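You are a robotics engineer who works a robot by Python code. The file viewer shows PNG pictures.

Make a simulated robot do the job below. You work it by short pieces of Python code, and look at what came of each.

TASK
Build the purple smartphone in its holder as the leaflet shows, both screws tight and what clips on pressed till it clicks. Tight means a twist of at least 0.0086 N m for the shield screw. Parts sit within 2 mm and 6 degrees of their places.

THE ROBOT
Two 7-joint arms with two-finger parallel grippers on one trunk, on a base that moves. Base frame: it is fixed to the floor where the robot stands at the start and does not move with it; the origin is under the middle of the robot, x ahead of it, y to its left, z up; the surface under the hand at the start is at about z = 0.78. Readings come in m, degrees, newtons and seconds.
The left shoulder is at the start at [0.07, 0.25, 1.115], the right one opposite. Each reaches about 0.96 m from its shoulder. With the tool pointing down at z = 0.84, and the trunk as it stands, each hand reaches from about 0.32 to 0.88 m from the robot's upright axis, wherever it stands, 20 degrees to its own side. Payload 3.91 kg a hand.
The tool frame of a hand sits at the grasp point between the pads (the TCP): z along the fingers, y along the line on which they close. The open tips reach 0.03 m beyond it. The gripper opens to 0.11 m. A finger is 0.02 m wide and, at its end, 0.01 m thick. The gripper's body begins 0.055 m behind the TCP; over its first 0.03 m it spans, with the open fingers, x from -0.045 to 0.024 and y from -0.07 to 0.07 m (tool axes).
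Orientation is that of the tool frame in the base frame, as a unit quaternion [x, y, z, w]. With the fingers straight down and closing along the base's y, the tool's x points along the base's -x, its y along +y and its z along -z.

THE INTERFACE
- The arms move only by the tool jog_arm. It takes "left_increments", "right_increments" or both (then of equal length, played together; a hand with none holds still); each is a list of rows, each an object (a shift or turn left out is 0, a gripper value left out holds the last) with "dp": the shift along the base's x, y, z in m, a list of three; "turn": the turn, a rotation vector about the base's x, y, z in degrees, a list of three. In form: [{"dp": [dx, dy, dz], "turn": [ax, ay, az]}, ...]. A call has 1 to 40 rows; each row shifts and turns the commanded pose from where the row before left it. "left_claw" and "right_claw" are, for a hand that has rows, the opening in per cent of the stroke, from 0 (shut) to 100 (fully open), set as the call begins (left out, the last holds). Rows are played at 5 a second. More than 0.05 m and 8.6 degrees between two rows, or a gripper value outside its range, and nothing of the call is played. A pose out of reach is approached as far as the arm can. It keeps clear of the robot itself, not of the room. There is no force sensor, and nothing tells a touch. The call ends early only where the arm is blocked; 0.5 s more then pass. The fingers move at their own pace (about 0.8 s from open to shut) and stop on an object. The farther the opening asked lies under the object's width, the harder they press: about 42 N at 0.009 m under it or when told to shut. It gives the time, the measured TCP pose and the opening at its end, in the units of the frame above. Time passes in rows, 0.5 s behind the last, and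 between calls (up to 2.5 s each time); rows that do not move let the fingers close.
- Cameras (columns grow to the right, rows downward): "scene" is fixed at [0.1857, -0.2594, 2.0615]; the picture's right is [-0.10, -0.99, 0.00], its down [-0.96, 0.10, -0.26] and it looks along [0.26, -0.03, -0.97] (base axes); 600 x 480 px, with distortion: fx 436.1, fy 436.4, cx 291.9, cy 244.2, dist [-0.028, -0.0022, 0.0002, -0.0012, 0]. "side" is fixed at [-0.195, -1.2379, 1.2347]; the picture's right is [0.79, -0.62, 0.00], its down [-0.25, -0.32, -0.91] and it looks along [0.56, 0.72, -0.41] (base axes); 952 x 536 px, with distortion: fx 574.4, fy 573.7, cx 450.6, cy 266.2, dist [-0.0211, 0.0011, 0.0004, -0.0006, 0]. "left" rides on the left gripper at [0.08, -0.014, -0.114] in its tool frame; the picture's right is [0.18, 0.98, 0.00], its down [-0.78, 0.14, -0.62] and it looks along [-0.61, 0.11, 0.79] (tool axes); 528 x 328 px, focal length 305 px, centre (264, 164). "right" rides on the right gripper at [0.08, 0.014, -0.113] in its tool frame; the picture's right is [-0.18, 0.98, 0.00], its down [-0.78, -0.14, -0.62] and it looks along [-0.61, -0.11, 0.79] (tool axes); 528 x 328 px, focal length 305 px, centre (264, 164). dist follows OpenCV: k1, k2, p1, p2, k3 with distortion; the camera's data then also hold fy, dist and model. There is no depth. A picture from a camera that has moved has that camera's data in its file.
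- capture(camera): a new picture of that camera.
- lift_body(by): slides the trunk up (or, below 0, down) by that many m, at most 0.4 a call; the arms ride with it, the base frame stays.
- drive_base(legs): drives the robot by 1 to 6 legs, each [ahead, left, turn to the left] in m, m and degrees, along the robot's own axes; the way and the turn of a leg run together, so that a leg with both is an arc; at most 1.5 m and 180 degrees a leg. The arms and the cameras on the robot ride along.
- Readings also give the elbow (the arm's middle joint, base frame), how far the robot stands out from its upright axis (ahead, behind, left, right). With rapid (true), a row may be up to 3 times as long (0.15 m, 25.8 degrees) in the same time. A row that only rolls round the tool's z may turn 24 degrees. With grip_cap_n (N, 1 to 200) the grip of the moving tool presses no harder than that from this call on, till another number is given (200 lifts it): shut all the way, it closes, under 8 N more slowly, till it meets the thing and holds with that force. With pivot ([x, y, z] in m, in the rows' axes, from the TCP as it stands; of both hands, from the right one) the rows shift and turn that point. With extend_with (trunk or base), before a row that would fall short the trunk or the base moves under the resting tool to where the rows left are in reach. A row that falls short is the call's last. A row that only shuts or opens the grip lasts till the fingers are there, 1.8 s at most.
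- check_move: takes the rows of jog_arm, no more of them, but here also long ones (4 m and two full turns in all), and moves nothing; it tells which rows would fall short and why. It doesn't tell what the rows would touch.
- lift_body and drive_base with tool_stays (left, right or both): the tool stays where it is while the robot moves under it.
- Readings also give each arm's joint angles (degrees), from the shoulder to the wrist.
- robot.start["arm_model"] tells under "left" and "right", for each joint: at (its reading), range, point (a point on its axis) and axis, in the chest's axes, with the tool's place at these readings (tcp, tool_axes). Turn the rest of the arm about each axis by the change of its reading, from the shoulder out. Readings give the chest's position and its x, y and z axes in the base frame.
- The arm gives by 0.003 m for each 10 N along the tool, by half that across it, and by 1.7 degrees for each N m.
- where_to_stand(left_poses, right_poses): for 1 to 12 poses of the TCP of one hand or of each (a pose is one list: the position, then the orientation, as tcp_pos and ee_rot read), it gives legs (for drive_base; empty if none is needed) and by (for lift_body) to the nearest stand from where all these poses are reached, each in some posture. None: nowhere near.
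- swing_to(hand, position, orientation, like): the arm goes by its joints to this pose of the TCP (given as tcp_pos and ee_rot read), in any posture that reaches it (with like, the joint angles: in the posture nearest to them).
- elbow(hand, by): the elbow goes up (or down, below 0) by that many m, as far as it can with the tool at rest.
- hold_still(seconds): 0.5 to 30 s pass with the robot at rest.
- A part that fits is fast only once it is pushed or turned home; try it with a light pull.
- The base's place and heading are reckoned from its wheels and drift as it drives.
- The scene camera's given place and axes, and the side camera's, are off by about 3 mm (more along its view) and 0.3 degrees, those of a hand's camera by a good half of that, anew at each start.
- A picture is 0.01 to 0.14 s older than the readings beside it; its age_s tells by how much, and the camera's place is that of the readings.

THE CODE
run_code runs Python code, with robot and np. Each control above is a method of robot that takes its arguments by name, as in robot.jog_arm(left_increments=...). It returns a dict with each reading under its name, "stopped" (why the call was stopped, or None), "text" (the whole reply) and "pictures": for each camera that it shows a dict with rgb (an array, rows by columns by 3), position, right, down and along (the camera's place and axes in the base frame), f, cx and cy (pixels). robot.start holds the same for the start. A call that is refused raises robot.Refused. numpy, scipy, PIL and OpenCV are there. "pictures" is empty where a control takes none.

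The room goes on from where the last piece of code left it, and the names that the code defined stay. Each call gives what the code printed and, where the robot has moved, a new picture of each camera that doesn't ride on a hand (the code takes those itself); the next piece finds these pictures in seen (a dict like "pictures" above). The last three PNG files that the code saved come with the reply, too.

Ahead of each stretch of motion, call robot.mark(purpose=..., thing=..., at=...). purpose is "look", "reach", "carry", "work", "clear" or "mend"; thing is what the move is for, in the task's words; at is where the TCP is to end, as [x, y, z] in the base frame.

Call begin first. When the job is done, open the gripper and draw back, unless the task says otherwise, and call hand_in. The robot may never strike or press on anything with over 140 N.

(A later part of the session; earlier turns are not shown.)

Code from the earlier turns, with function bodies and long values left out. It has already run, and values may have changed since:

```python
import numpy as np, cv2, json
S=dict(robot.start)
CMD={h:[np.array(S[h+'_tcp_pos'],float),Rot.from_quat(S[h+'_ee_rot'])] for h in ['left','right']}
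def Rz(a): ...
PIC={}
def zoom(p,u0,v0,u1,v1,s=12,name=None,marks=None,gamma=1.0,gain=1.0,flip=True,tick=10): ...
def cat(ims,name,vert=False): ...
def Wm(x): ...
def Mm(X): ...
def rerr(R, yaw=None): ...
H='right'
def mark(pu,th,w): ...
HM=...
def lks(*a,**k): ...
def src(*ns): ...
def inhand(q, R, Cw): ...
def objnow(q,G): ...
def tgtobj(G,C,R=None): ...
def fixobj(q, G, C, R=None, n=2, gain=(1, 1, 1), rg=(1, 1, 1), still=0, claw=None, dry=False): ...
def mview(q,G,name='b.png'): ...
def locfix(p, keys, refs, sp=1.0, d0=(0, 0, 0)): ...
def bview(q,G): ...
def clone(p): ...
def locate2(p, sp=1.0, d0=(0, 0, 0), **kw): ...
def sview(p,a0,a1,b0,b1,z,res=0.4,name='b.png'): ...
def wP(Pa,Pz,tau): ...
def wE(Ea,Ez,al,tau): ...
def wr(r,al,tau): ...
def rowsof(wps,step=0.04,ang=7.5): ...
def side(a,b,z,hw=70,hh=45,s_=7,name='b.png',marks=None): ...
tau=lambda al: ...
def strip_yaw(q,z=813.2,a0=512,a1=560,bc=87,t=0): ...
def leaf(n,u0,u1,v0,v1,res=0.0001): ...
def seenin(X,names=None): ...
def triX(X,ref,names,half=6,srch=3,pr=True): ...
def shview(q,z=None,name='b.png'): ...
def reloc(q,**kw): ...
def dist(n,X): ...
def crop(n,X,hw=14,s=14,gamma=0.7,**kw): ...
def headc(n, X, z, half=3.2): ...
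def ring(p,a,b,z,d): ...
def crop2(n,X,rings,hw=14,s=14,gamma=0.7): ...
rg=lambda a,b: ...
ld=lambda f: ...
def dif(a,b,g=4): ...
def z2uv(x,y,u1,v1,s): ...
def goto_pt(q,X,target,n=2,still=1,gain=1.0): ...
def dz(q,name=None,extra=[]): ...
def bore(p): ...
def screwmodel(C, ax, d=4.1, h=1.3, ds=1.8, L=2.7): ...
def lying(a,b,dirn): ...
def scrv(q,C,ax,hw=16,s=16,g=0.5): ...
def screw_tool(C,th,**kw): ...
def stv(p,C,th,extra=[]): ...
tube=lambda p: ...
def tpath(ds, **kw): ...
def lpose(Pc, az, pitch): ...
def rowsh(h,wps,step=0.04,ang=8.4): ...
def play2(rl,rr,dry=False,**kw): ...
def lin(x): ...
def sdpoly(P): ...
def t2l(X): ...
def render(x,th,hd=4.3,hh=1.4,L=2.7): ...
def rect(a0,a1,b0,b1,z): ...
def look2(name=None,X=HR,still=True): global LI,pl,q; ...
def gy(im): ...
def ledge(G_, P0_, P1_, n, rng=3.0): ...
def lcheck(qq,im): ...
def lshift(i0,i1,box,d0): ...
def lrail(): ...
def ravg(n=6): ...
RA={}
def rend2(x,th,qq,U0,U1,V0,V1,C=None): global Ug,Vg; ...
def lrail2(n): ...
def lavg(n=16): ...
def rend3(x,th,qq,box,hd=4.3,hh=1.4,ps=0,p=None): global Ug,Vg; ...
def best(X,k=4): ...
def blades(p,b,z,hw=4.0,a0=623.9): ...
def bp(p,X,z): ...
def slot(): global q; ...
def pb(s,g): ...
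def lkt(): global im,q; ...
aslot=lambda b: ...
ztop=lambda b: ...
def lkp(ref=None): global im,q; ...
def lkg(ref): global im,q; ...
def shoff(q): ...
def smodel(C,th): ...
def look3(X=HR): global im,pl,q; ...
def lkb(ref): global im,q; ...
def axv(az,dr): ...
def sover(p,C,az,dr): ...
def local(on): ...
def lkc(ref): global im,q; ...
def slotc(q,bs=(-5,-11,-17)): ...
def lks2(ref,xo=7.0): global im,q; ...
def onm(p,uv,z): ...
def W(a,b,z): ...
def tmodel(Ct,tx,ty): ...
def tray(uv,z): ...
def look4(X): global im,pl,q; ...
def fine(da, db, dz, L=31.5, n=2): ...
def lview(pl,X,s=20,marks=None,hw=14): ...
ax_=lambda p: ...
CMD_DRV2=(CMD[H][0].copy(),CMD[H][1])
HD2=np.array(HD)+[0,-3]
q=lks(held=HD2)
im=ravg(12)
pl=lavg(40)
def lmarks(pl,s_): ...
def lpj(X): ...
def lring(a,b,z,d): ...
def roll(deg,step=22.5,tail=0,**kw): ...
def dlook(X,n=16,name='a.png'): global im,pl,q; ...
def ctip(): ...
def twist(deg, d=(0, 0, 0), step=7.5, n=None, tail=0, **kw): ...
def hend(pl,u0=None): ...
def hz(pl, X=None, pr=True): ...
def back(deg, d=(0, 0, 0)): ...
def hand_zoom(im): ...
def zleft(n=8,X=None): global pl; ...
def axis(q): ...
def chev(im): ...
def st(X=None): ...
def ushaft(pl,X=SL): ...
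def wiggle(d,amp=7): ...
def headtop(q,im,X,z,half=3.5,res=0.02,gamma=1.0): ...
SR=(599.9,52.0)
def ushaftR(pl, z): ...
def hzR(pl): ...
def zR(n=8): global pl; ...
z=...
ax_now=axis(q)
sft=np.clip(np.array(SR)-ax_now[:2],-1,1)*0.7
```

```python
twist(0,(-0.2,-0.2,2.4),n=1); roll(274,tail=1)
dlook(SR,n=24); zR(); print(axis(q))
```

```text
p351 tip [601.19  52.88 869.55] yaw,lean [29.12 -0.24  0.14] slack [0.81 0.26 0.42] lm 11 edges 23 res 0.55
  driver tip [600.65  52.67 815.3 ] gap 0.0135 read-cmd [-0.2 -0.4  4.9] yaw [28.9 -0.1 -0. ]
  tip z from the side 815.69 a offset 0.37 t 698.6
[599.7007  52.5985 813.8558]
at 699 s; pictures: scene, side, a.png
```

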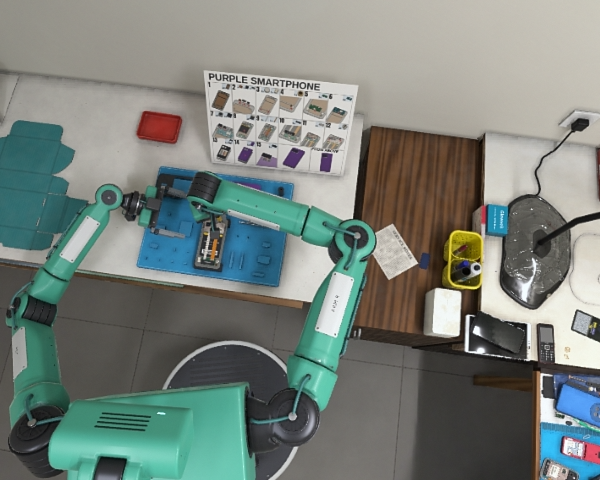

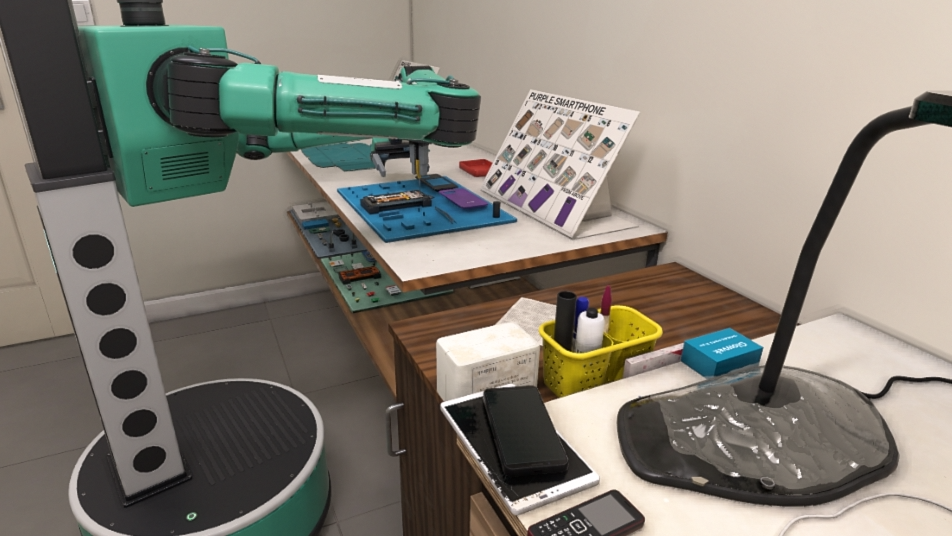

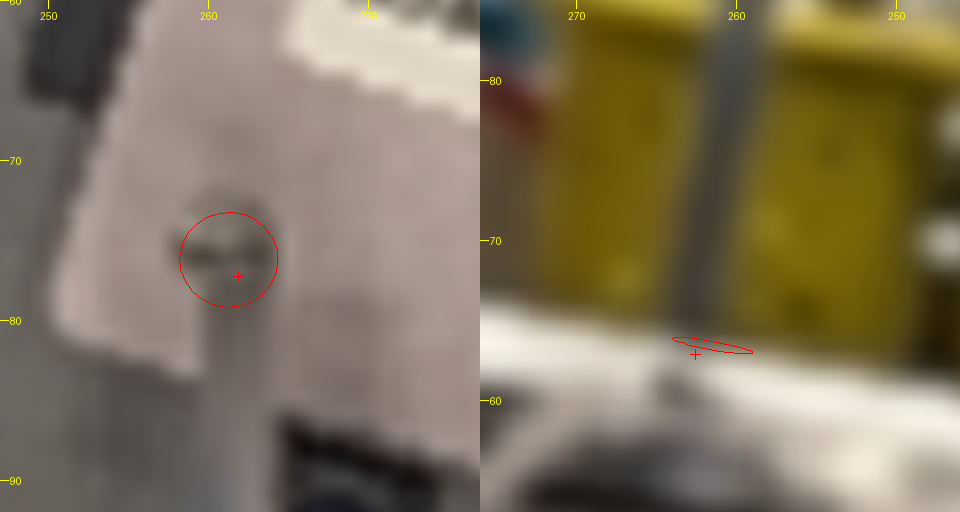

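```python
twist(-12,(-0.35,-0.5,-0.5),n=2,tail=1); dlook(SR,n=24); zR()
```

```text
p352 tip [600.2   52.05 869.59] yaw,lean [16.74  0.08  0.02] slack [ 0.17 -0.27  0.96] lm 8 edges 23 res 0.51
  driver tip [599.89  51.8  815.34] gap 0.0135 read-cmd [-0.6 -0.6  6. ] yaw [16.5  0.1 -0.1]
  tip z from the side 815.63 a offset -0.37 t 699.9
at 700 s; pictures: scene, side, a.png
```

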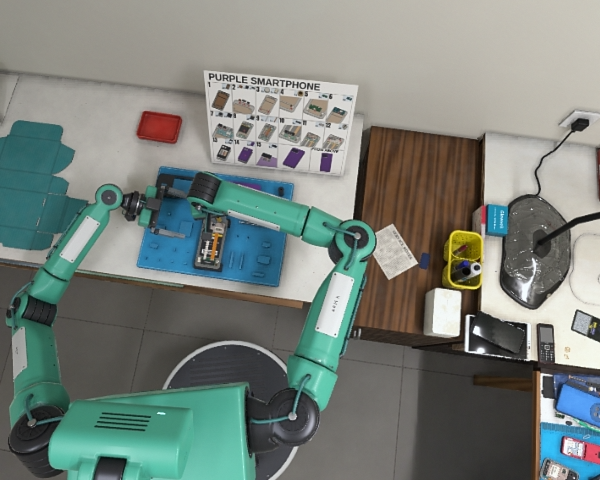

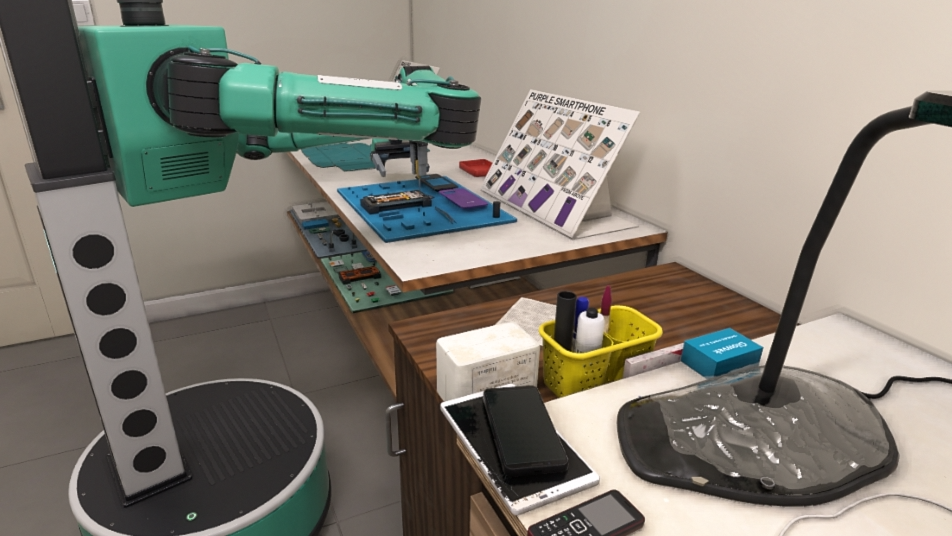

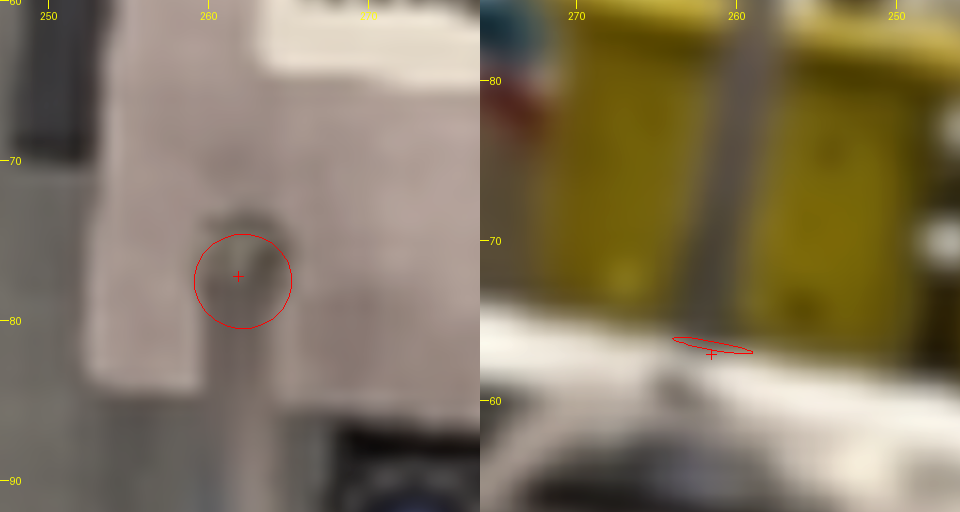

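```python
twist(0,(0.1,0.1,-2.6),n=3,tail=1); z=zR()
if z>813.9:
    wiggle((0.35,0.1,-0.2),4); z=zR()
dlook(SR,n=16); print(axis(q))
```

```text
tip z from the side 814.38 a offset -0.33 t 700.9
  tip z from the side 814.48 a offset -0.41 t 702.1
  p353 tip [600.23  52.03 868.74] yaw,lean [16.91 -0.06  0.1 ] slack [-0.26 -0.49  2.91] lm 8 edges 23 res 0.44
  driver tip [599.79  51.85 814.49] gap 0.0135 read-cmd [-1.  -0.3  6.1] yaw [16.8 -0.   0.1]
[598.8521  51.9841 813.0423]
at 703 s; pictures: scene, side, a.png
```

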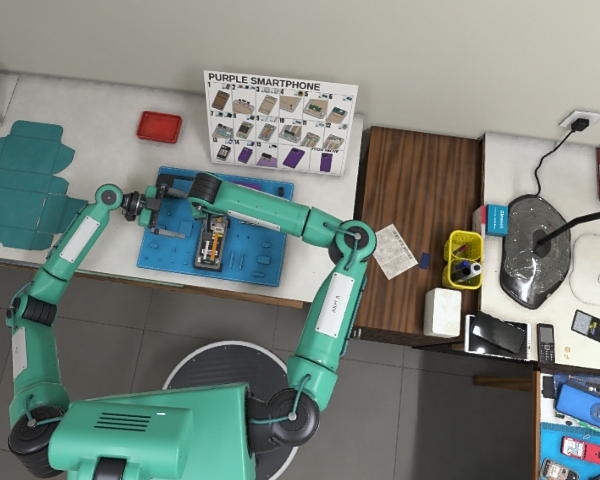

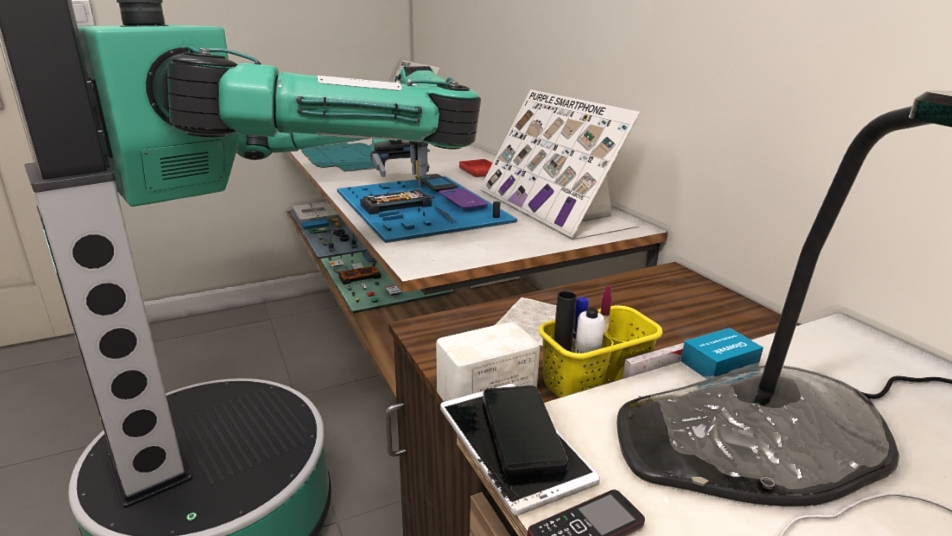

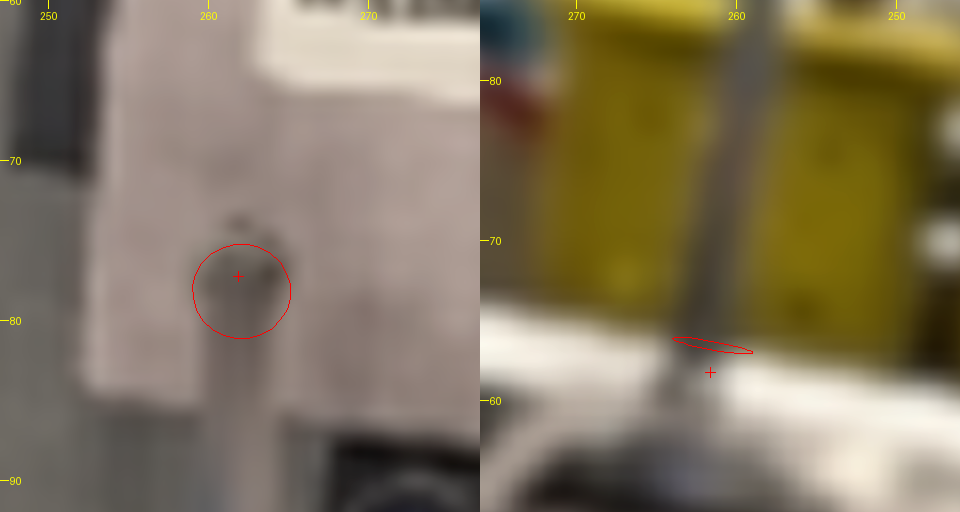

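```python
def stR():
    z=zR(6); c=chev(ravg(3)); print('     yaw %.0f gap %.1f chevron'%(rerr(CMD[H][1])[0],S['right_finger_gap']*1000),c.round(2)); return z,c
twist(0,(0.3,0,1.0),n=1); twist(0,(0.6,0,0),n=2,tail=1)
z0,c0=stR()
for i in range(6):
    roll(-43.5,step=11,**({'grip_cap_n':5} if i==0 else {})); z,c=stR()
    if abs(c[0]-c0[0])>0.8: break
dlook(SR,n=16); print(axis(q))
```

```text
tip z from the side 813.50 a offset 0.17 t 703.8
     yaw 17 gap 13.5 chevron [255.31 144.36]
  tip z from the side 813.61 a offset -0.09 t 705.0
     yaw -26 gap 13.5 chevron [255.27 144.4 ]
  tip z from the side 813.43 a offset 0.09 t 706.2
     yaw -70 gap 13.5 chevron [255.2  144.55]
  tip z from the side 813.41 a offset 0.34 t 707.5
     yaw -113 gap 13.5 chevron [255.23 144.4 ]
  tip z from the side 813.33 a offset 0.26 t 708.7
     yaw -157 gap 13.5 chevron [255.23 144.3 ]
  tip z from the side 813.19 a offset 0.86 t 710.0
     yaw 160 gap 13.5 chevron [255.12 144.39]
  tip z from the side 813.52 a offset 0.26 t 711.3
     yaw 116 gap 13.5 chevron [255.05 144.46]
  p354 tip [599.79  52.01 866.92] yaw,lean [115.49  -0.03   0.39] slack [-1.59 -0.51  0.09] lm 13 edges 47 res 0.35
  driver tip [600.09  52.04 812.67] gap 0.0135 read-cmd [ 0.2 -0.4  4.5] yaw [115.6   0.    0. ]
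[600.1018  51.1073 811.2168]
at 712 s; pictures: scene, side, a.png
```

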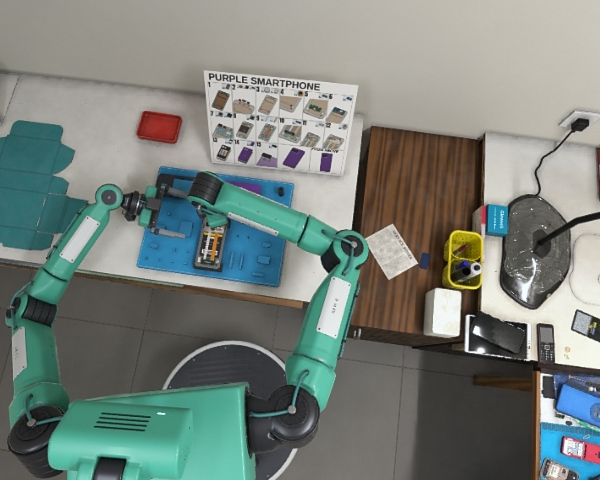

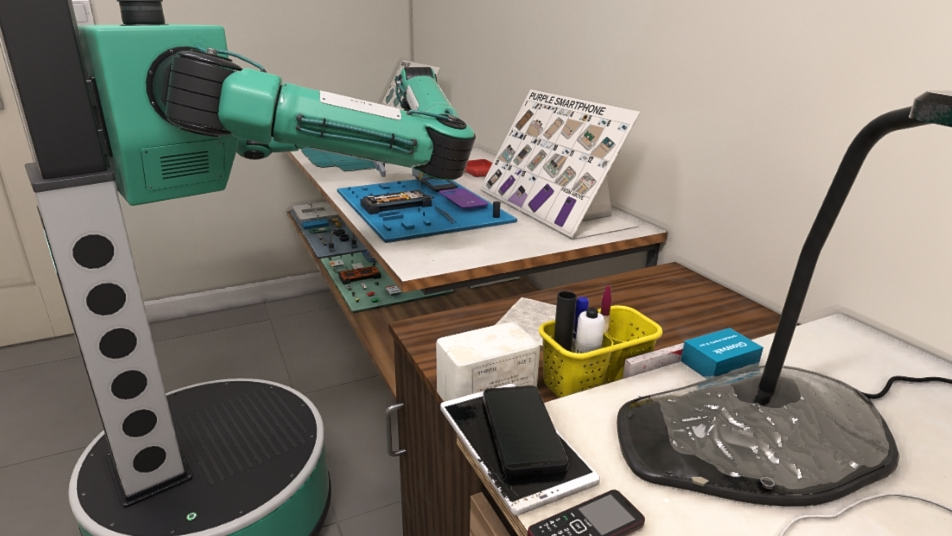

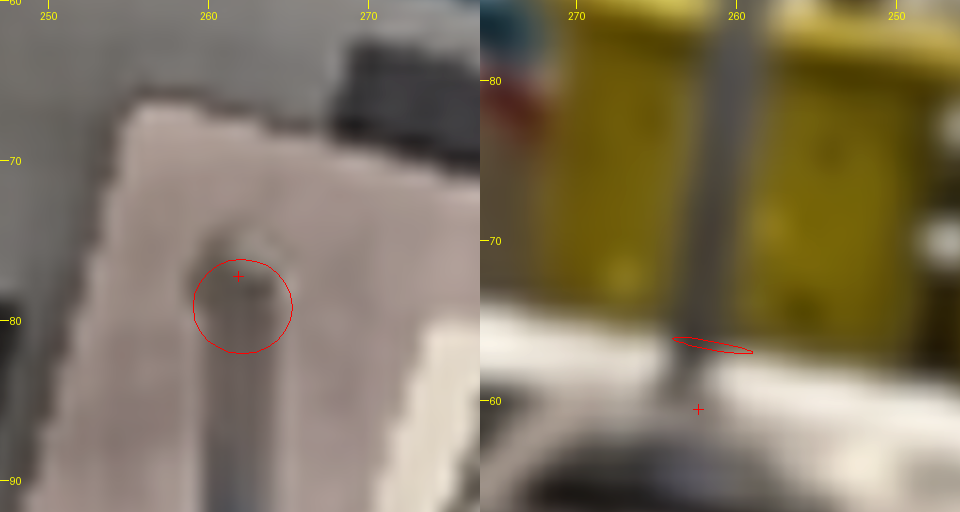

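```python
roll(2,grip_cap_n=10); twist(0,(0,0,2.2),n=2); z=zR(); d_=np.abs(pl['rgb'][20:50,150:230].astype(int)-PIC['l_p339']['rgb'][20:50,150:230]).mean(); print(d_)
if z>814.6 and d_<8:
    roll(270,tail=1)
dlook(SR,n=24); zR(); print(axis(q))
```

```text
tip z from the side 815.32 a offset 0.09 t 713.2
2.85875
  p355 tip [602.15  52.24 869.13] yaw,lean [27.59 -0.19 -0.25] slack [ 0.77 -0.28  0.1 ] lm 9 edges 22 res 0.53
  driver tip [601.65  51.66 814.88] gap 0.0135 read-cmd [-0.4  1.2  3.7] yaw [27.4 -0.1 -0.1]
  tip z from the side 815.20 a offset 1.65 t 716.8
[600.7034  51.6113 813.4338]
at 717 s; pictures: scene, side, a.png
```

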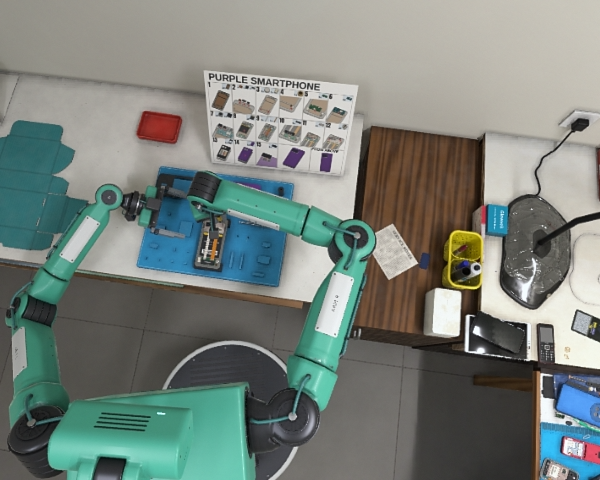

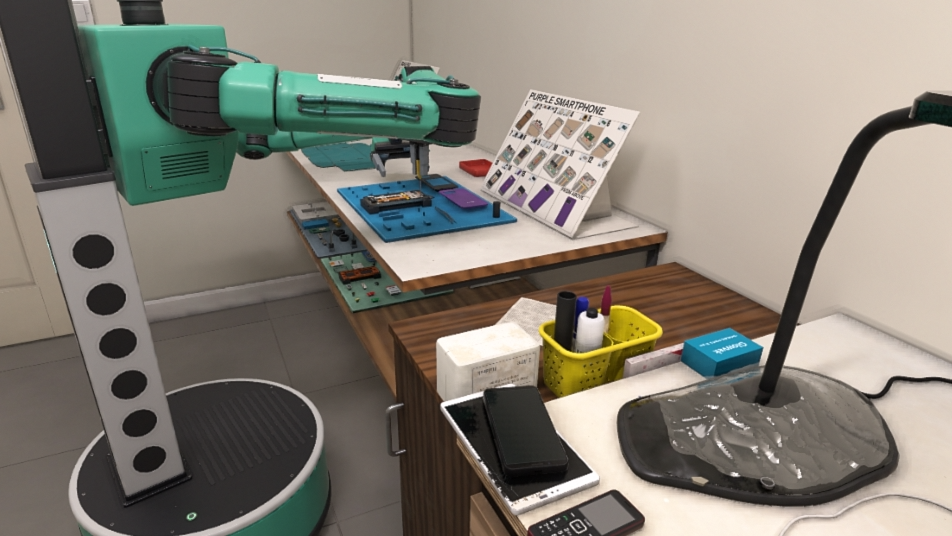

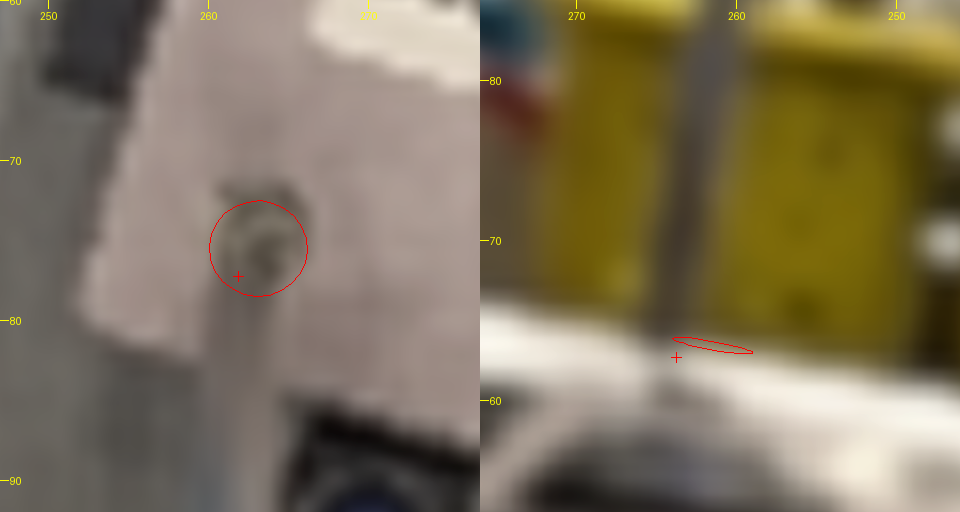

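```python
twist(0,(-1.5,0.2,0),n=2,tail=1); dlook(SR,n=24); zR()
```

```text
p356 tip [600.24  52.5  869.39] yaw,lean [27.51 -0.16 -0.18] slack [ 0.36 -0.22  0.35] lm 10 edges 23 res 0.48
  driver tip [599.77  51.99 815.14] gap 0.0135 read-cmd [-0.7 -0.9  4.7] yaw [27.2 -0.1 -0.1]
  tip z from the side 815.45 a offset -0.11 t 718.0
at 718 s; pictures: scene, side, a.png
```

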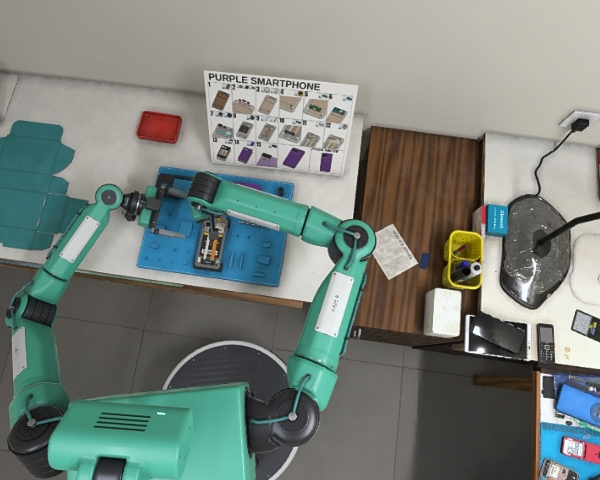

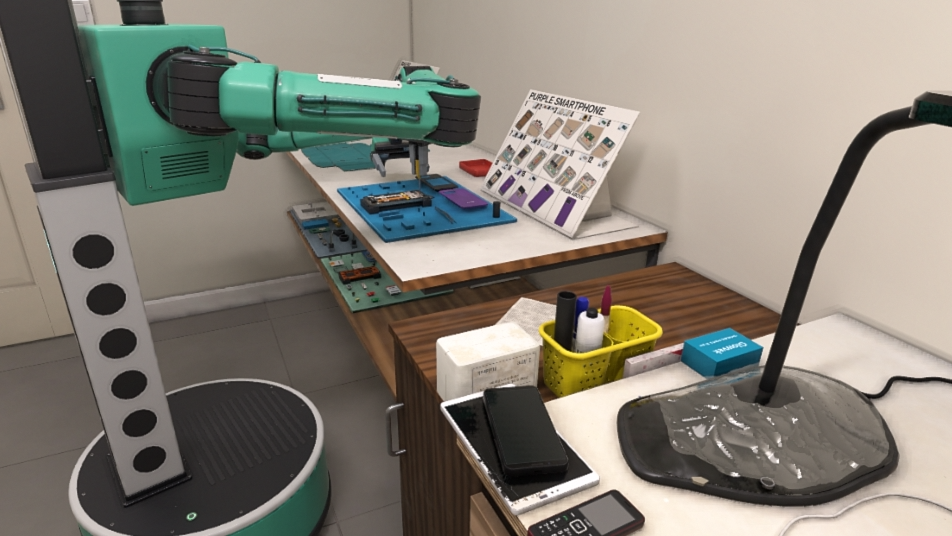

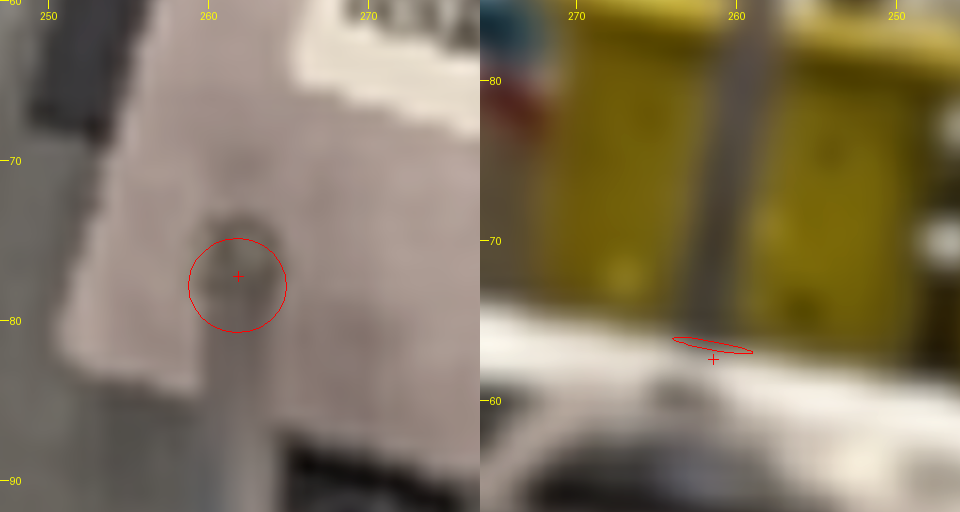

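```python
twist(0,(0,0,-2.4),n=3,tail=1); z=zR()
if z>813.7:
    twist(0,(0.7,0,0),n=2,tail=1); z=zR()
dlook(SR,n=16); print(axis(q))
```

```text
tip z from the side 814.46 a offset -0.22 t 718.9
  tip z from the side 813.70 a offset 0.38 t 719.6
  p357 tip [600.74  52.31 867.38] yaw,lean [27.56 -0.3  -0.09] slack [ 0.16 -0.41  0.75] lm 10 edges 23 res 0.51
  driver tip [600.14  51.89 813.14] gap 0.0135 read-cmd [-0.5 -0.8  3.5] yaw [27.2 -0.3 -0.2]
[599.1818  51.8439 811.692 ]
at 720 s; pictures: scene, side, a.png
```

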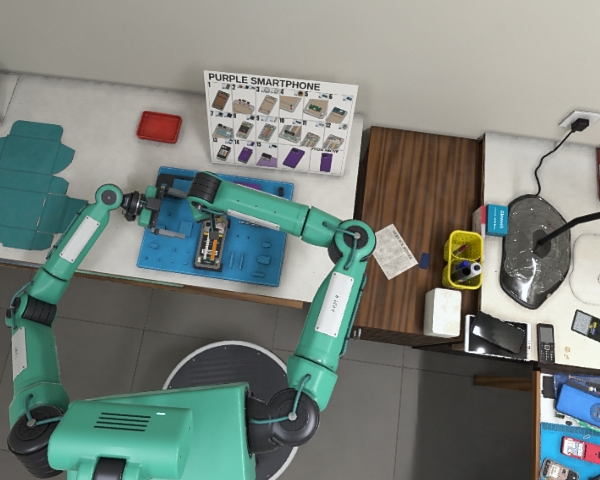

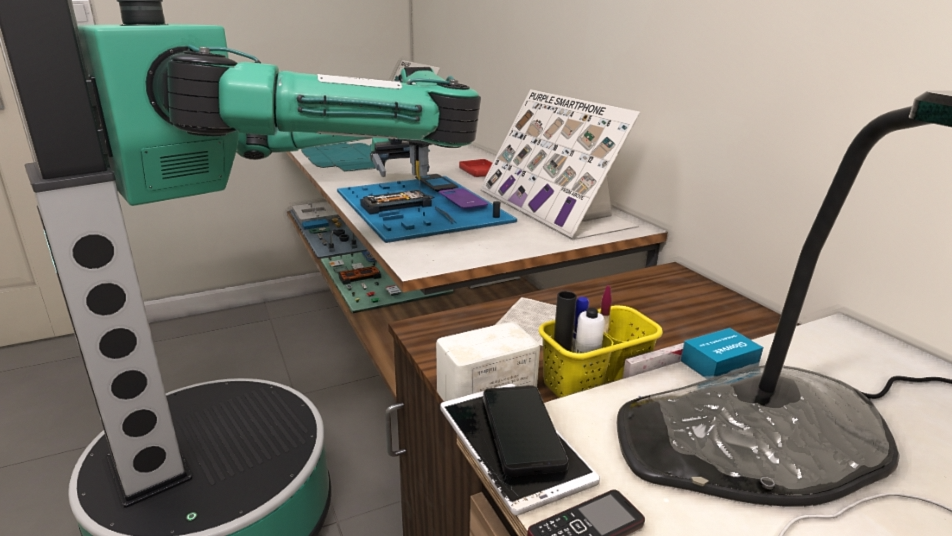

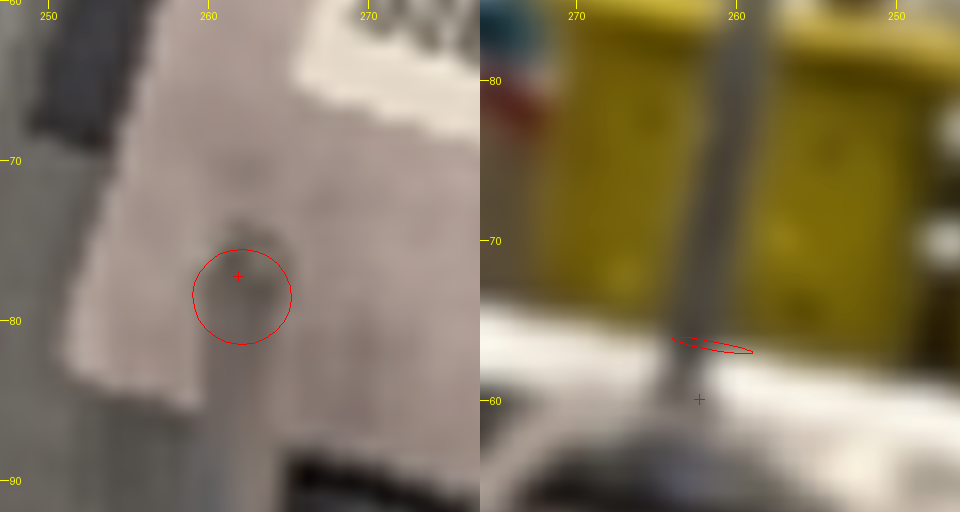

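```python
twist(0,(0.4,0.1,-1.0),n=1,tail=1,grip_cap_n=3)
z0,c0=stR(); tot=0
for i in range(12):
    d_=30 if i<2 else 20
    roll(-d_,step=10); tot+=d_; z,c=stR()
    if abs(c[0]-c0[0])>1.0 or z>z0+0.8: break
print(tot)
dlook(SR,n=16)
cat([zoom(i_,235,95,285,185,6,flip=False,gamma=0.7) for i_ in (RA['p357'],im)],'b.png');
```

```text
tip z from the side 812.96 a offset 0.61 t 720.6
     yaw 28 gap 13.6 chevron [255.09 144.45]
  tip z from the side 813.25 a offset 0.18 t 721.6
     yaw -2 gap 13.6 chevron [254.97 144.64]
  tip z from the side 813.10 a offset 0.31 t 722.5
     yaw -32 gap 13.6 chevron [254.86 144.62]
  tip z from the side 813.17 a offset 0.56 t 723.4
     yaw -52 gap 13.6 chevron [254.84 144.65]
  tip z from the side 812.82 a offset 0.33 t 724.1
     yaw -72 gap 13.6 chevron [254.83 144.67]
  tip z from the side 812.99 a offset 0.59 t 724.8
     yaw -92 gap 13.6 chevron [254.88 144.54]
  tip z from the side 813.04 a offset 0.45 t 725.6
     yaw -112 gap 13.6 chevron [254.63 144.68]
  tip z from the side 812.88 a offset 0.52 t 726.5
     yaw -132 gap 13.5 chevron [252.96 146.06]
160
  p358 tip [599.2   51.93 866.39] yaw,lean [-132.48    0.09   -0.3 ] slack [-1.79 -0.89  0.76] lm 21 edges 43 res 0.51
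  driver tip [599.47  52.06 812.14] gap 0.0133 read-cmd [-0.2  0.4  4.8] yaw [-132.5    0.1   -0.4]
at 727 s; pictures: scene, side, a.png, b.png
```

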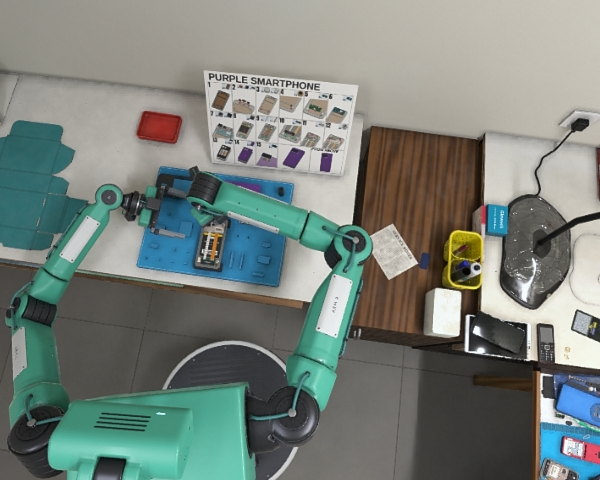

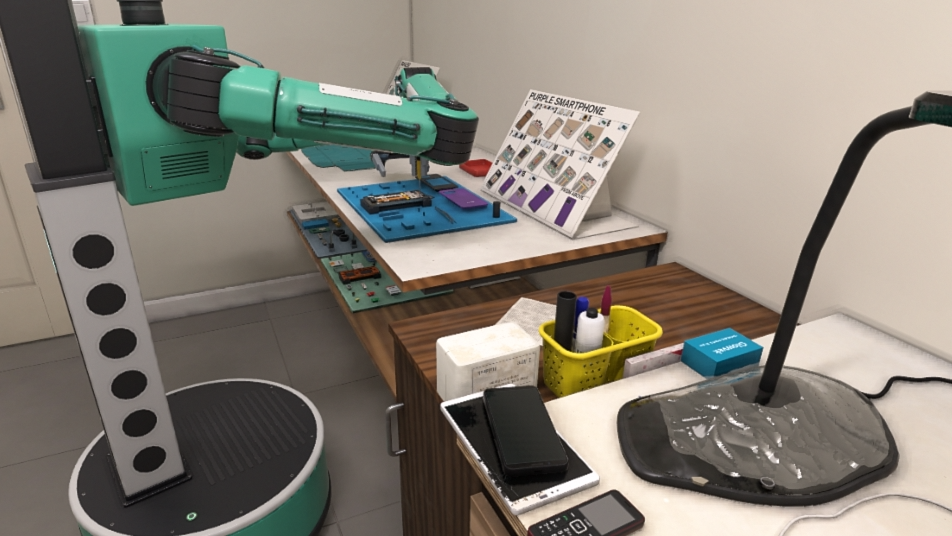

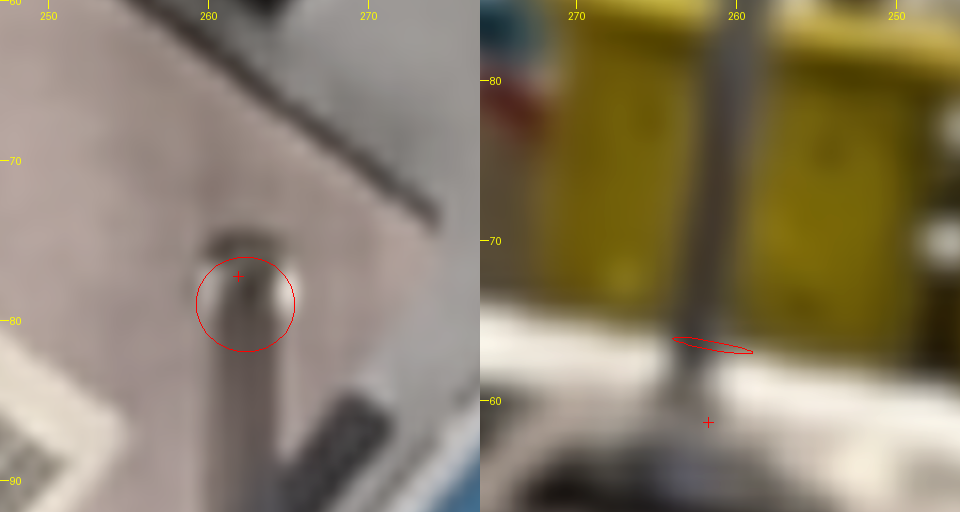

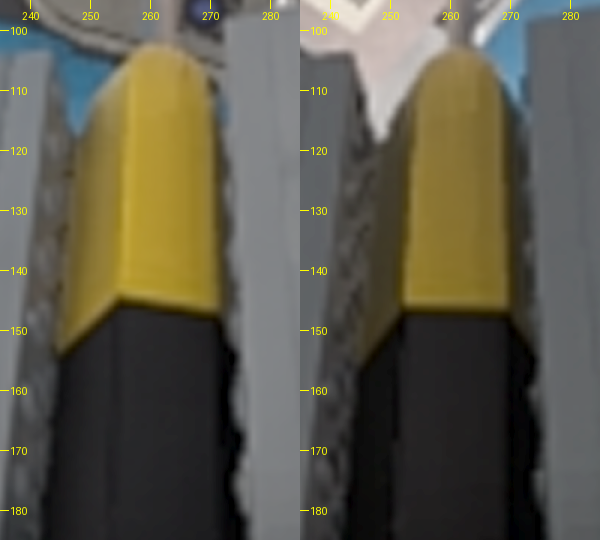

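```python
roll(4,grip_cap_n=10); twist(0,(0,0,2.6),n=3,tail=1); z=zR()
d_=np.abs(pl['rgb'][20:62,150:300].astype(int)-PIC['l_p357']['rgb'][20:62,150:300]).mean(); print(d_)
dlook(SR,n=16); print(chev(im))
cat([zoom(p_,130,0,330,80,5,gamma=0.7,gain=1.1) for p_ in (PIC['l_p357'],pl)],'b.png',True);
```

```text
tip z from the side 814.95 a offset -0.28 t 728.5
2.296666666666667
  p359 tip [599.33  52.32 868.42] yaw,lean [-128.54    0.04   -0.23] slack [-1.65 -0.49  0.19] lm 22 edges 46 res 0.45
  driver tip [599.53  52.54 814.17] gap 0.0126 read-cmd [-0.5  0.7  4.6] yaw [-128.6   -0.1   -0.1]
[252.847  146.1974]
at 729 s; pictures: scene, side, a.png, b.png
```

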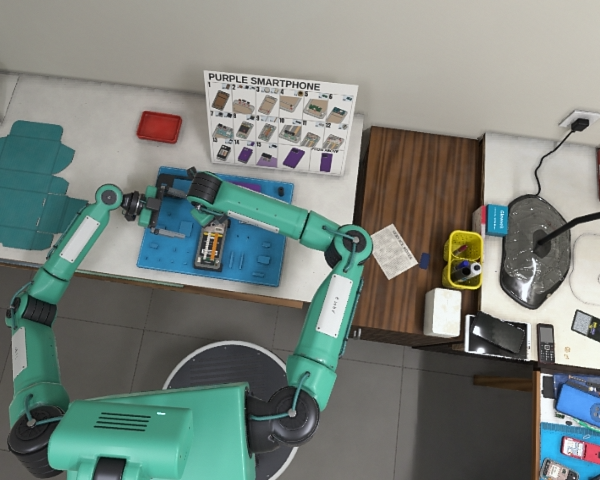

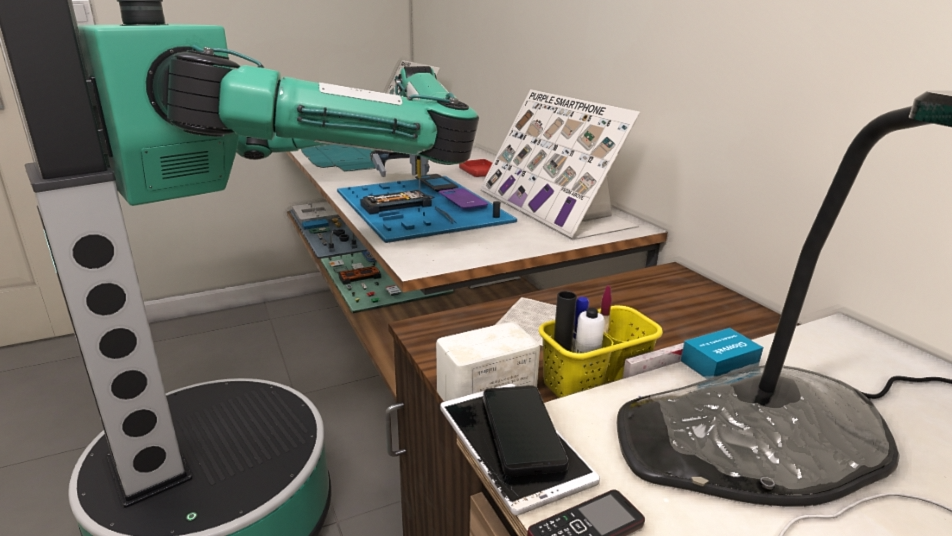

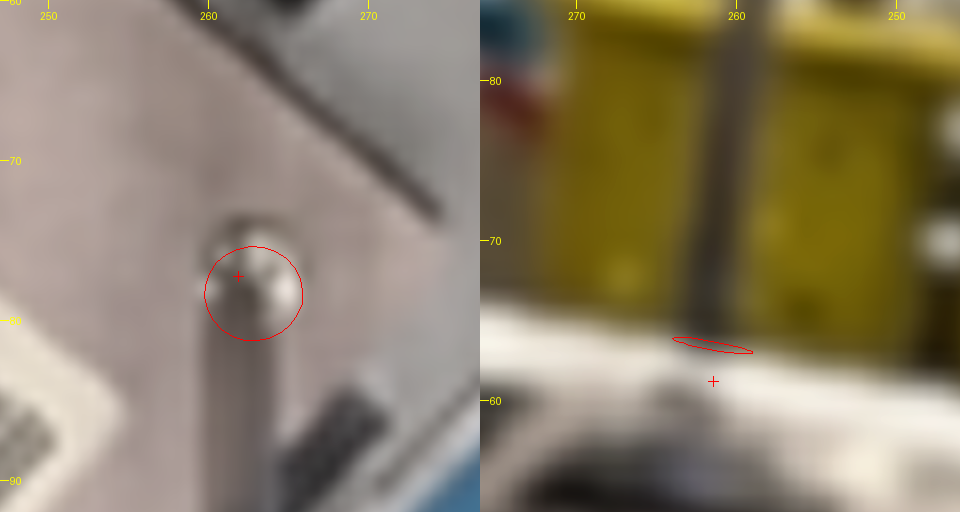

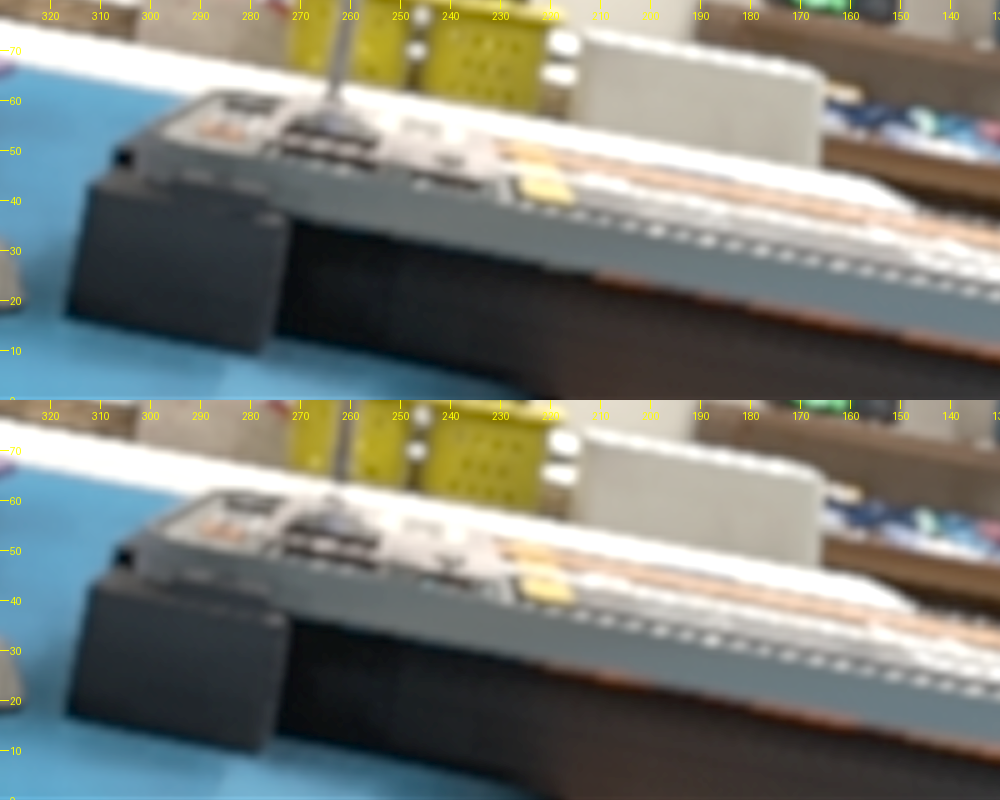

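```python
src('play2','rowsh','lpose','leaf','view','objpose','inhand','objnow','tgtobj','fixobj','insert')
print(Mm(CMD['left'][0]),S['left_tcp_pos'],Mm(CMD_DRV2[0]),rerr(CMD_DRV2[1]),rerr(CMD[H][1]),Mm(CMD[H][0]))
print(HM)
```

```text
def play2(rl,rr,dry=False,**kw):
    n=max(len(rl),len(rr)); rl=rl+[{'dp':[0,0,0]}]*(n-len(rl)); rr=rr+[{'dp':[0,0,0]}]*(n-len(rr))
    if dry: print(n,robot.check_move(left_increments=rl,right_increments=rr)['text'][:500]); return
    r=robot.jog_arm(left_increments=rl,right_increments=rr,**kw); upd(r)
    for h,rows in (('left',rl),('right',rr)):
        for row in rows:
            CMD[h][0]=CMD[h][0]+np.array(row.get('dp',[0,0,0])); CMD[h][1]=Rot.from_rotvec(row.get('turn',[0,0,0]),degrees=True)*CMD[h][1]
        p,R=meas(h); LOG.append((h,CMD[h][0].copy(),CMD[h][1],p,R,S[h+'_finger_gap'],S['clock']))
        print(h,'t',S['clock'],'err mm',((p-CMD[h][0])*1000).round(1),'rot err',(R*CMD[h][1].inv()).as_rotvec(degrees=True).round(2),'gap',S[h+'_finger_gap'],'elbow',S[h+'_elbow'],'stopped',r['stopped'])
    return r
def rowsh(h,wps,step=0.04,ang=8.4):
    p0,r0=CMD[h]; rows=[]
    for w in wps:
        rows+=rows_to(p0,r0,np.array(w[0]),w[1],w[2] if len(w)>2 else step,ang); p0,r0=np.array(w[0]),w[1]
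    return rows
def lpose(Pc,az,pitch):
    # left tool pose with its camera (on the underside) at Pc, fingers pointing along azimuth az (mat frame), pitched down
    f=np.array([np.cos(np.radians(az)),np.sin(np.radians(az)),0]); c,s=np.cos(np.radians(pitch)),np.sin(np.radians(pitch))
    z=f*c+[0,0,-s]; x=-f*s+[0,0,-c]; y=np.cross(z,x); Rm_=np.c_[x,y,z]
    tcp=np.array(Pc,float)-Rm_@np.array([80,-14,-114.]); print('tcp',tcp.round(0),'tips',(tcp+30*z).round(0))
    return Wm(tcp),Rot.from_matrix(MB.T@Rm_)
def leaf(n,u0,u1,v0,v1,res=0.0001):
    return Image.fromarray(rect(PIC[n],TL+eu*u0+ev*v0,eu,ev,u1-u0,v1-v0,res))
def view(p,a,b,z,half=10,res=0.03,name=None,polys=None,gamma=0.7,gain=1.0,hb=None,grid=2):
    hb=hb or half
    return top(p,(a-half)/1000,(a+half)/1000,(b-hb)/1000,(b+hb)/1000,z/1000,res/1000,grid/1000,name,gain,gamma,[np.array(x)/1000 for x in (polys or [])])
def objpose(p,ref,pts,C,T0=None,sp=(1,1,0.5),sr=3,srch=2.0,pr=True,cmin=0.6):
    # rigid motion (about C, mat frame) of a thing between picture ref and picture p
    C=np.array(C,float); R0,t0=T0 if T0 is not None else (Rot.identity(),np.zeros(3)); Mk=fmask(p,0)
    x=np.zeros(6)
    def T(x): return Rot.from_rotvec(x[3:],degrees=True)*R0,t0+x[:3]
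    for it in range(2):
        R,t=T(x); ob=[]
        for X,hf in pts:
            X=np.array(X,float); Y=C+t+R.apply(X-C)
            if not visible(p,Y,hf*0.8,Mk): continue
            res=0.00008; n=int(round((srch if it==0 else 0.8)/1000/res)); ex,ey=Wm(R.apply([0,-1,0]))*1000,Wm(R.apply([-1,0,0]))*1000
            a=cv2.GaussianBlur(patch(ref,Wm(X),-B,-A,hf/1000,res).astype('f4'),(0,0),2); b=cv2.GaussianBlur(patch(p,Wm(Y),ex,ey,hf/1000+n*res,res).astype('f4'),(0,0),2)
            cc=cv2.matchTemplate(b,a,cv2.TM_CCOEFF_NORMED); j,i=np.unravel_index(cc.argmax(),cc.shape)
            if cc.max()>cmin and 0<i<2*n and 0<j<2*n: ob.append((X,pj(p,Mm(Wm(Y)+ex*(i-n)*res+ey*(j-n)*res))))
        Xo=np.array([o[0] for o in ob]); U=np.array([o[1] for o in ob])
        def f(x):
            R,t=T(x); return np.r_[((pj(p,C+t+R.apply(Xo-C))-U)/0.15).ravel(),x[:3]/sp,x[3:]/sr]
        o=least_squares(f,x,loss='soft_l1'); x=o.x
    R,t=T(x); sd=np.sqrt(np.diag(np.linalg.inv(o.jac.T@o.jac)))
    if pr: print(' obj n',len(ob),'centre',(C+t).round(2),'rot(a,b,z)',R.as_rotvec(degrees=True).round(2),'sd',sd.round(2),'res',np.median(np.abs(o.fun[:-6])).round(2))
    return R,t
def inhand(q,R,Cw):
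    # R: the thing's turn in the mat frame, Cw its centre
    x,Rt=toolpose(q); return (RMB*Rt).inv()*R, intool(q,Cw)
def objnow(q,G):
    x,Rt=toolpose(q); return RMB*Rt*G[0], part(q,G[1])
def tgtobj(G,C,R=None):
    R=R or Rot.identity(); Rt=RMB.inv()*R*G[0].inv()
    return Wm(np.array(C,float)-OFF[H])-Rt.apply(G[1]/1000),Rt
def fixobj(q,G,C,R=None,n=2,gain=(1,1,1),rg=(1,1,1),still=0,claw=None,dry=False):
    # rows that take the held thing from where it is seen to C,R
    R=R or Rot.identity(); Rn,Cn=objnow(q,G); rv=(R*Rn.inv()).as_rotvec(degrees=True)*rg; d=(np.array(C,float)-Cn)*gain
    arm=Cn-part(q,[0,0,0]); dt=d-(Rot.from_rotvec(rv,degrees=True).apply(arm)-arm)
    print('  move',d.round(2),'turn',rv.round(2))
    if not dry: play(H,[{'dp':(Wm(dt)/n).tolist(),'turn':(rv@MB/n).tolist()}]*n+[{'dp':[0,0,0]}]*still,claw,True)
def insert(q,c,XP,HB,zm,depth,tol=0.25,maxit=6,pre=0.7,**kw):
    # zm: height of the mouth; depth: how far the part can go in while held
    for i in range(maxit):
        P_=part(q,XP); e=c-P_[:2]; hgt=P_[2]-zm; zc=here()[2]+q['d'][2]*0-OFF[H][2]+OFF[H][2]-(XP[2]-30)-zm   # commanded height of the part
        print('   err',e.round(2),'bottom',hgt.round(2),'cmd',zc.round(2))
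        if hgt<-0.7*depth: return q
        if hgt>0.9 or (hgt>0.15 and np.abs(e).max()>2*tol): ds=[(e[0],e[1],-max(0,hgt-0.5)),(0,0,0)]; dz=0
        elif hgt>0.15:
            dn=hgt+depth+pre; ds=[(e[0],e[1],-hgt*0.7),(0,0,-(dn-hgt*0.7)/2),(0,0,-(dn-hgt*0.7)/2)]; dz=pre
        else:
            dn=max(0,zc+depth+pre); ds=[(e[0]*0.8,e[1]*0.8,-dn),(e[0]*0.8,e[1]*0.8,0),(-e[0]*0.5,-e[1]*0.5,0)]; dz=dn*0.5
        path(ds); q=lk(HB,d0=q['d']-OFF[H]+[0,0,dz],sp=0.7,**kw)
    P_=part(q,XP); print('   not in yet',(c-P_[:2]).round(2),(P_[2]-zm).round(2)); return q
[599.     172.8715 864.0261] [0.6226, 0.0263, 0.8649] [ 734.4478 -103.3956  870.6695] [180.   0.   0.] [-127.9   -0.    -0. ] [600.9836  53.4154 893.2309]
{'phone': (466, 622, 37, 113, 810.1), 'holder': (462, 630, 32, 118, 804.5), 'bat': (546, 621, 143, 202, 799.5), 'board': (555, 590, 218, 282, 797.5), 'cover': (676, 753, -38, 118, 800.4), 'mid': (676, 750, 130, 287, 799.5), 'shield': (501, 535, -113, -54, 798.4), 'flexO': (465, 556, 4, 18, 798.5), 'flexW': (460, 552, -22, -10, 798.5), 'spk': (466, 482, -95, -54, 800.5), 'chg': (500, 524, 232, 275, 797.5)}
at 729 s; pictures: none, as the robot has not moved
```

```python
for k in ('bat','board','shield','flexO','flexW','spk','chg'): HM.pop(k,None)
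wR=(CMD_DRV2[0]+Wm([0.25,0,38]),CMD_DRV2[1])
rr=rowsh(H,[(CMD[H][0]+Wm([0,0,10]),CMD[H][1],0.01),(CMD[H][0]+Wm([12,-14,24]),Rz(-7)*CMD[H][1],0.024),(wR[0]+Wm([-12,14,10]),wR[1],0.03),(wR[0]+Wm([0,0,5]),wR[1],0.012),wR+(0.005,),wR])
rl=rowsh('left',[(CMD['left'][0]+Wm([-70,60,0]),CMD['left'][1],0.011)])
play2(rl,rr,dry=True)
mark('carry','screwdriver',(CMD_DRV2[0]+Wm([0.25,0,-2]),CMD_DRV2[1]))
play2(rl,rr)
q=lks(held=HD2); im=ravg(16); RA[q['name']]=im
cat([zoom(i_,242,50,282,100,12,flip=False,gamma=0.6,marks=[[262.3,78.6]]) for i_ in (PIC['p187']['rgb'],im)],'a.png'); print(bore({'rgb':im}))
```

```text
12 every row is in reach
left t 731.5 err mm [-0.6  0.5  1.3] rot err [-0.2   0.24  0.09] gap 0.1102 elbow [0.3117, 0.4891, 0.9055] stopped None
right t 731.5 err mm [-1.7  0.9  4.5] rot err [ 0.34 -0.04 -0.34] gap 0.0126 elbow [0.3833, -0.493, 1.0606] stopped None
  p360 tip [ 732.97 -104.73  884.06] yaw,lean [179.91  -0.06   0.2 ] slack [-1.72 -0.74  0.39] lm 7 edges 0 res 1.08
[261.1948  73.1959]
at 732 s; pictures: scene, side, a.png
```

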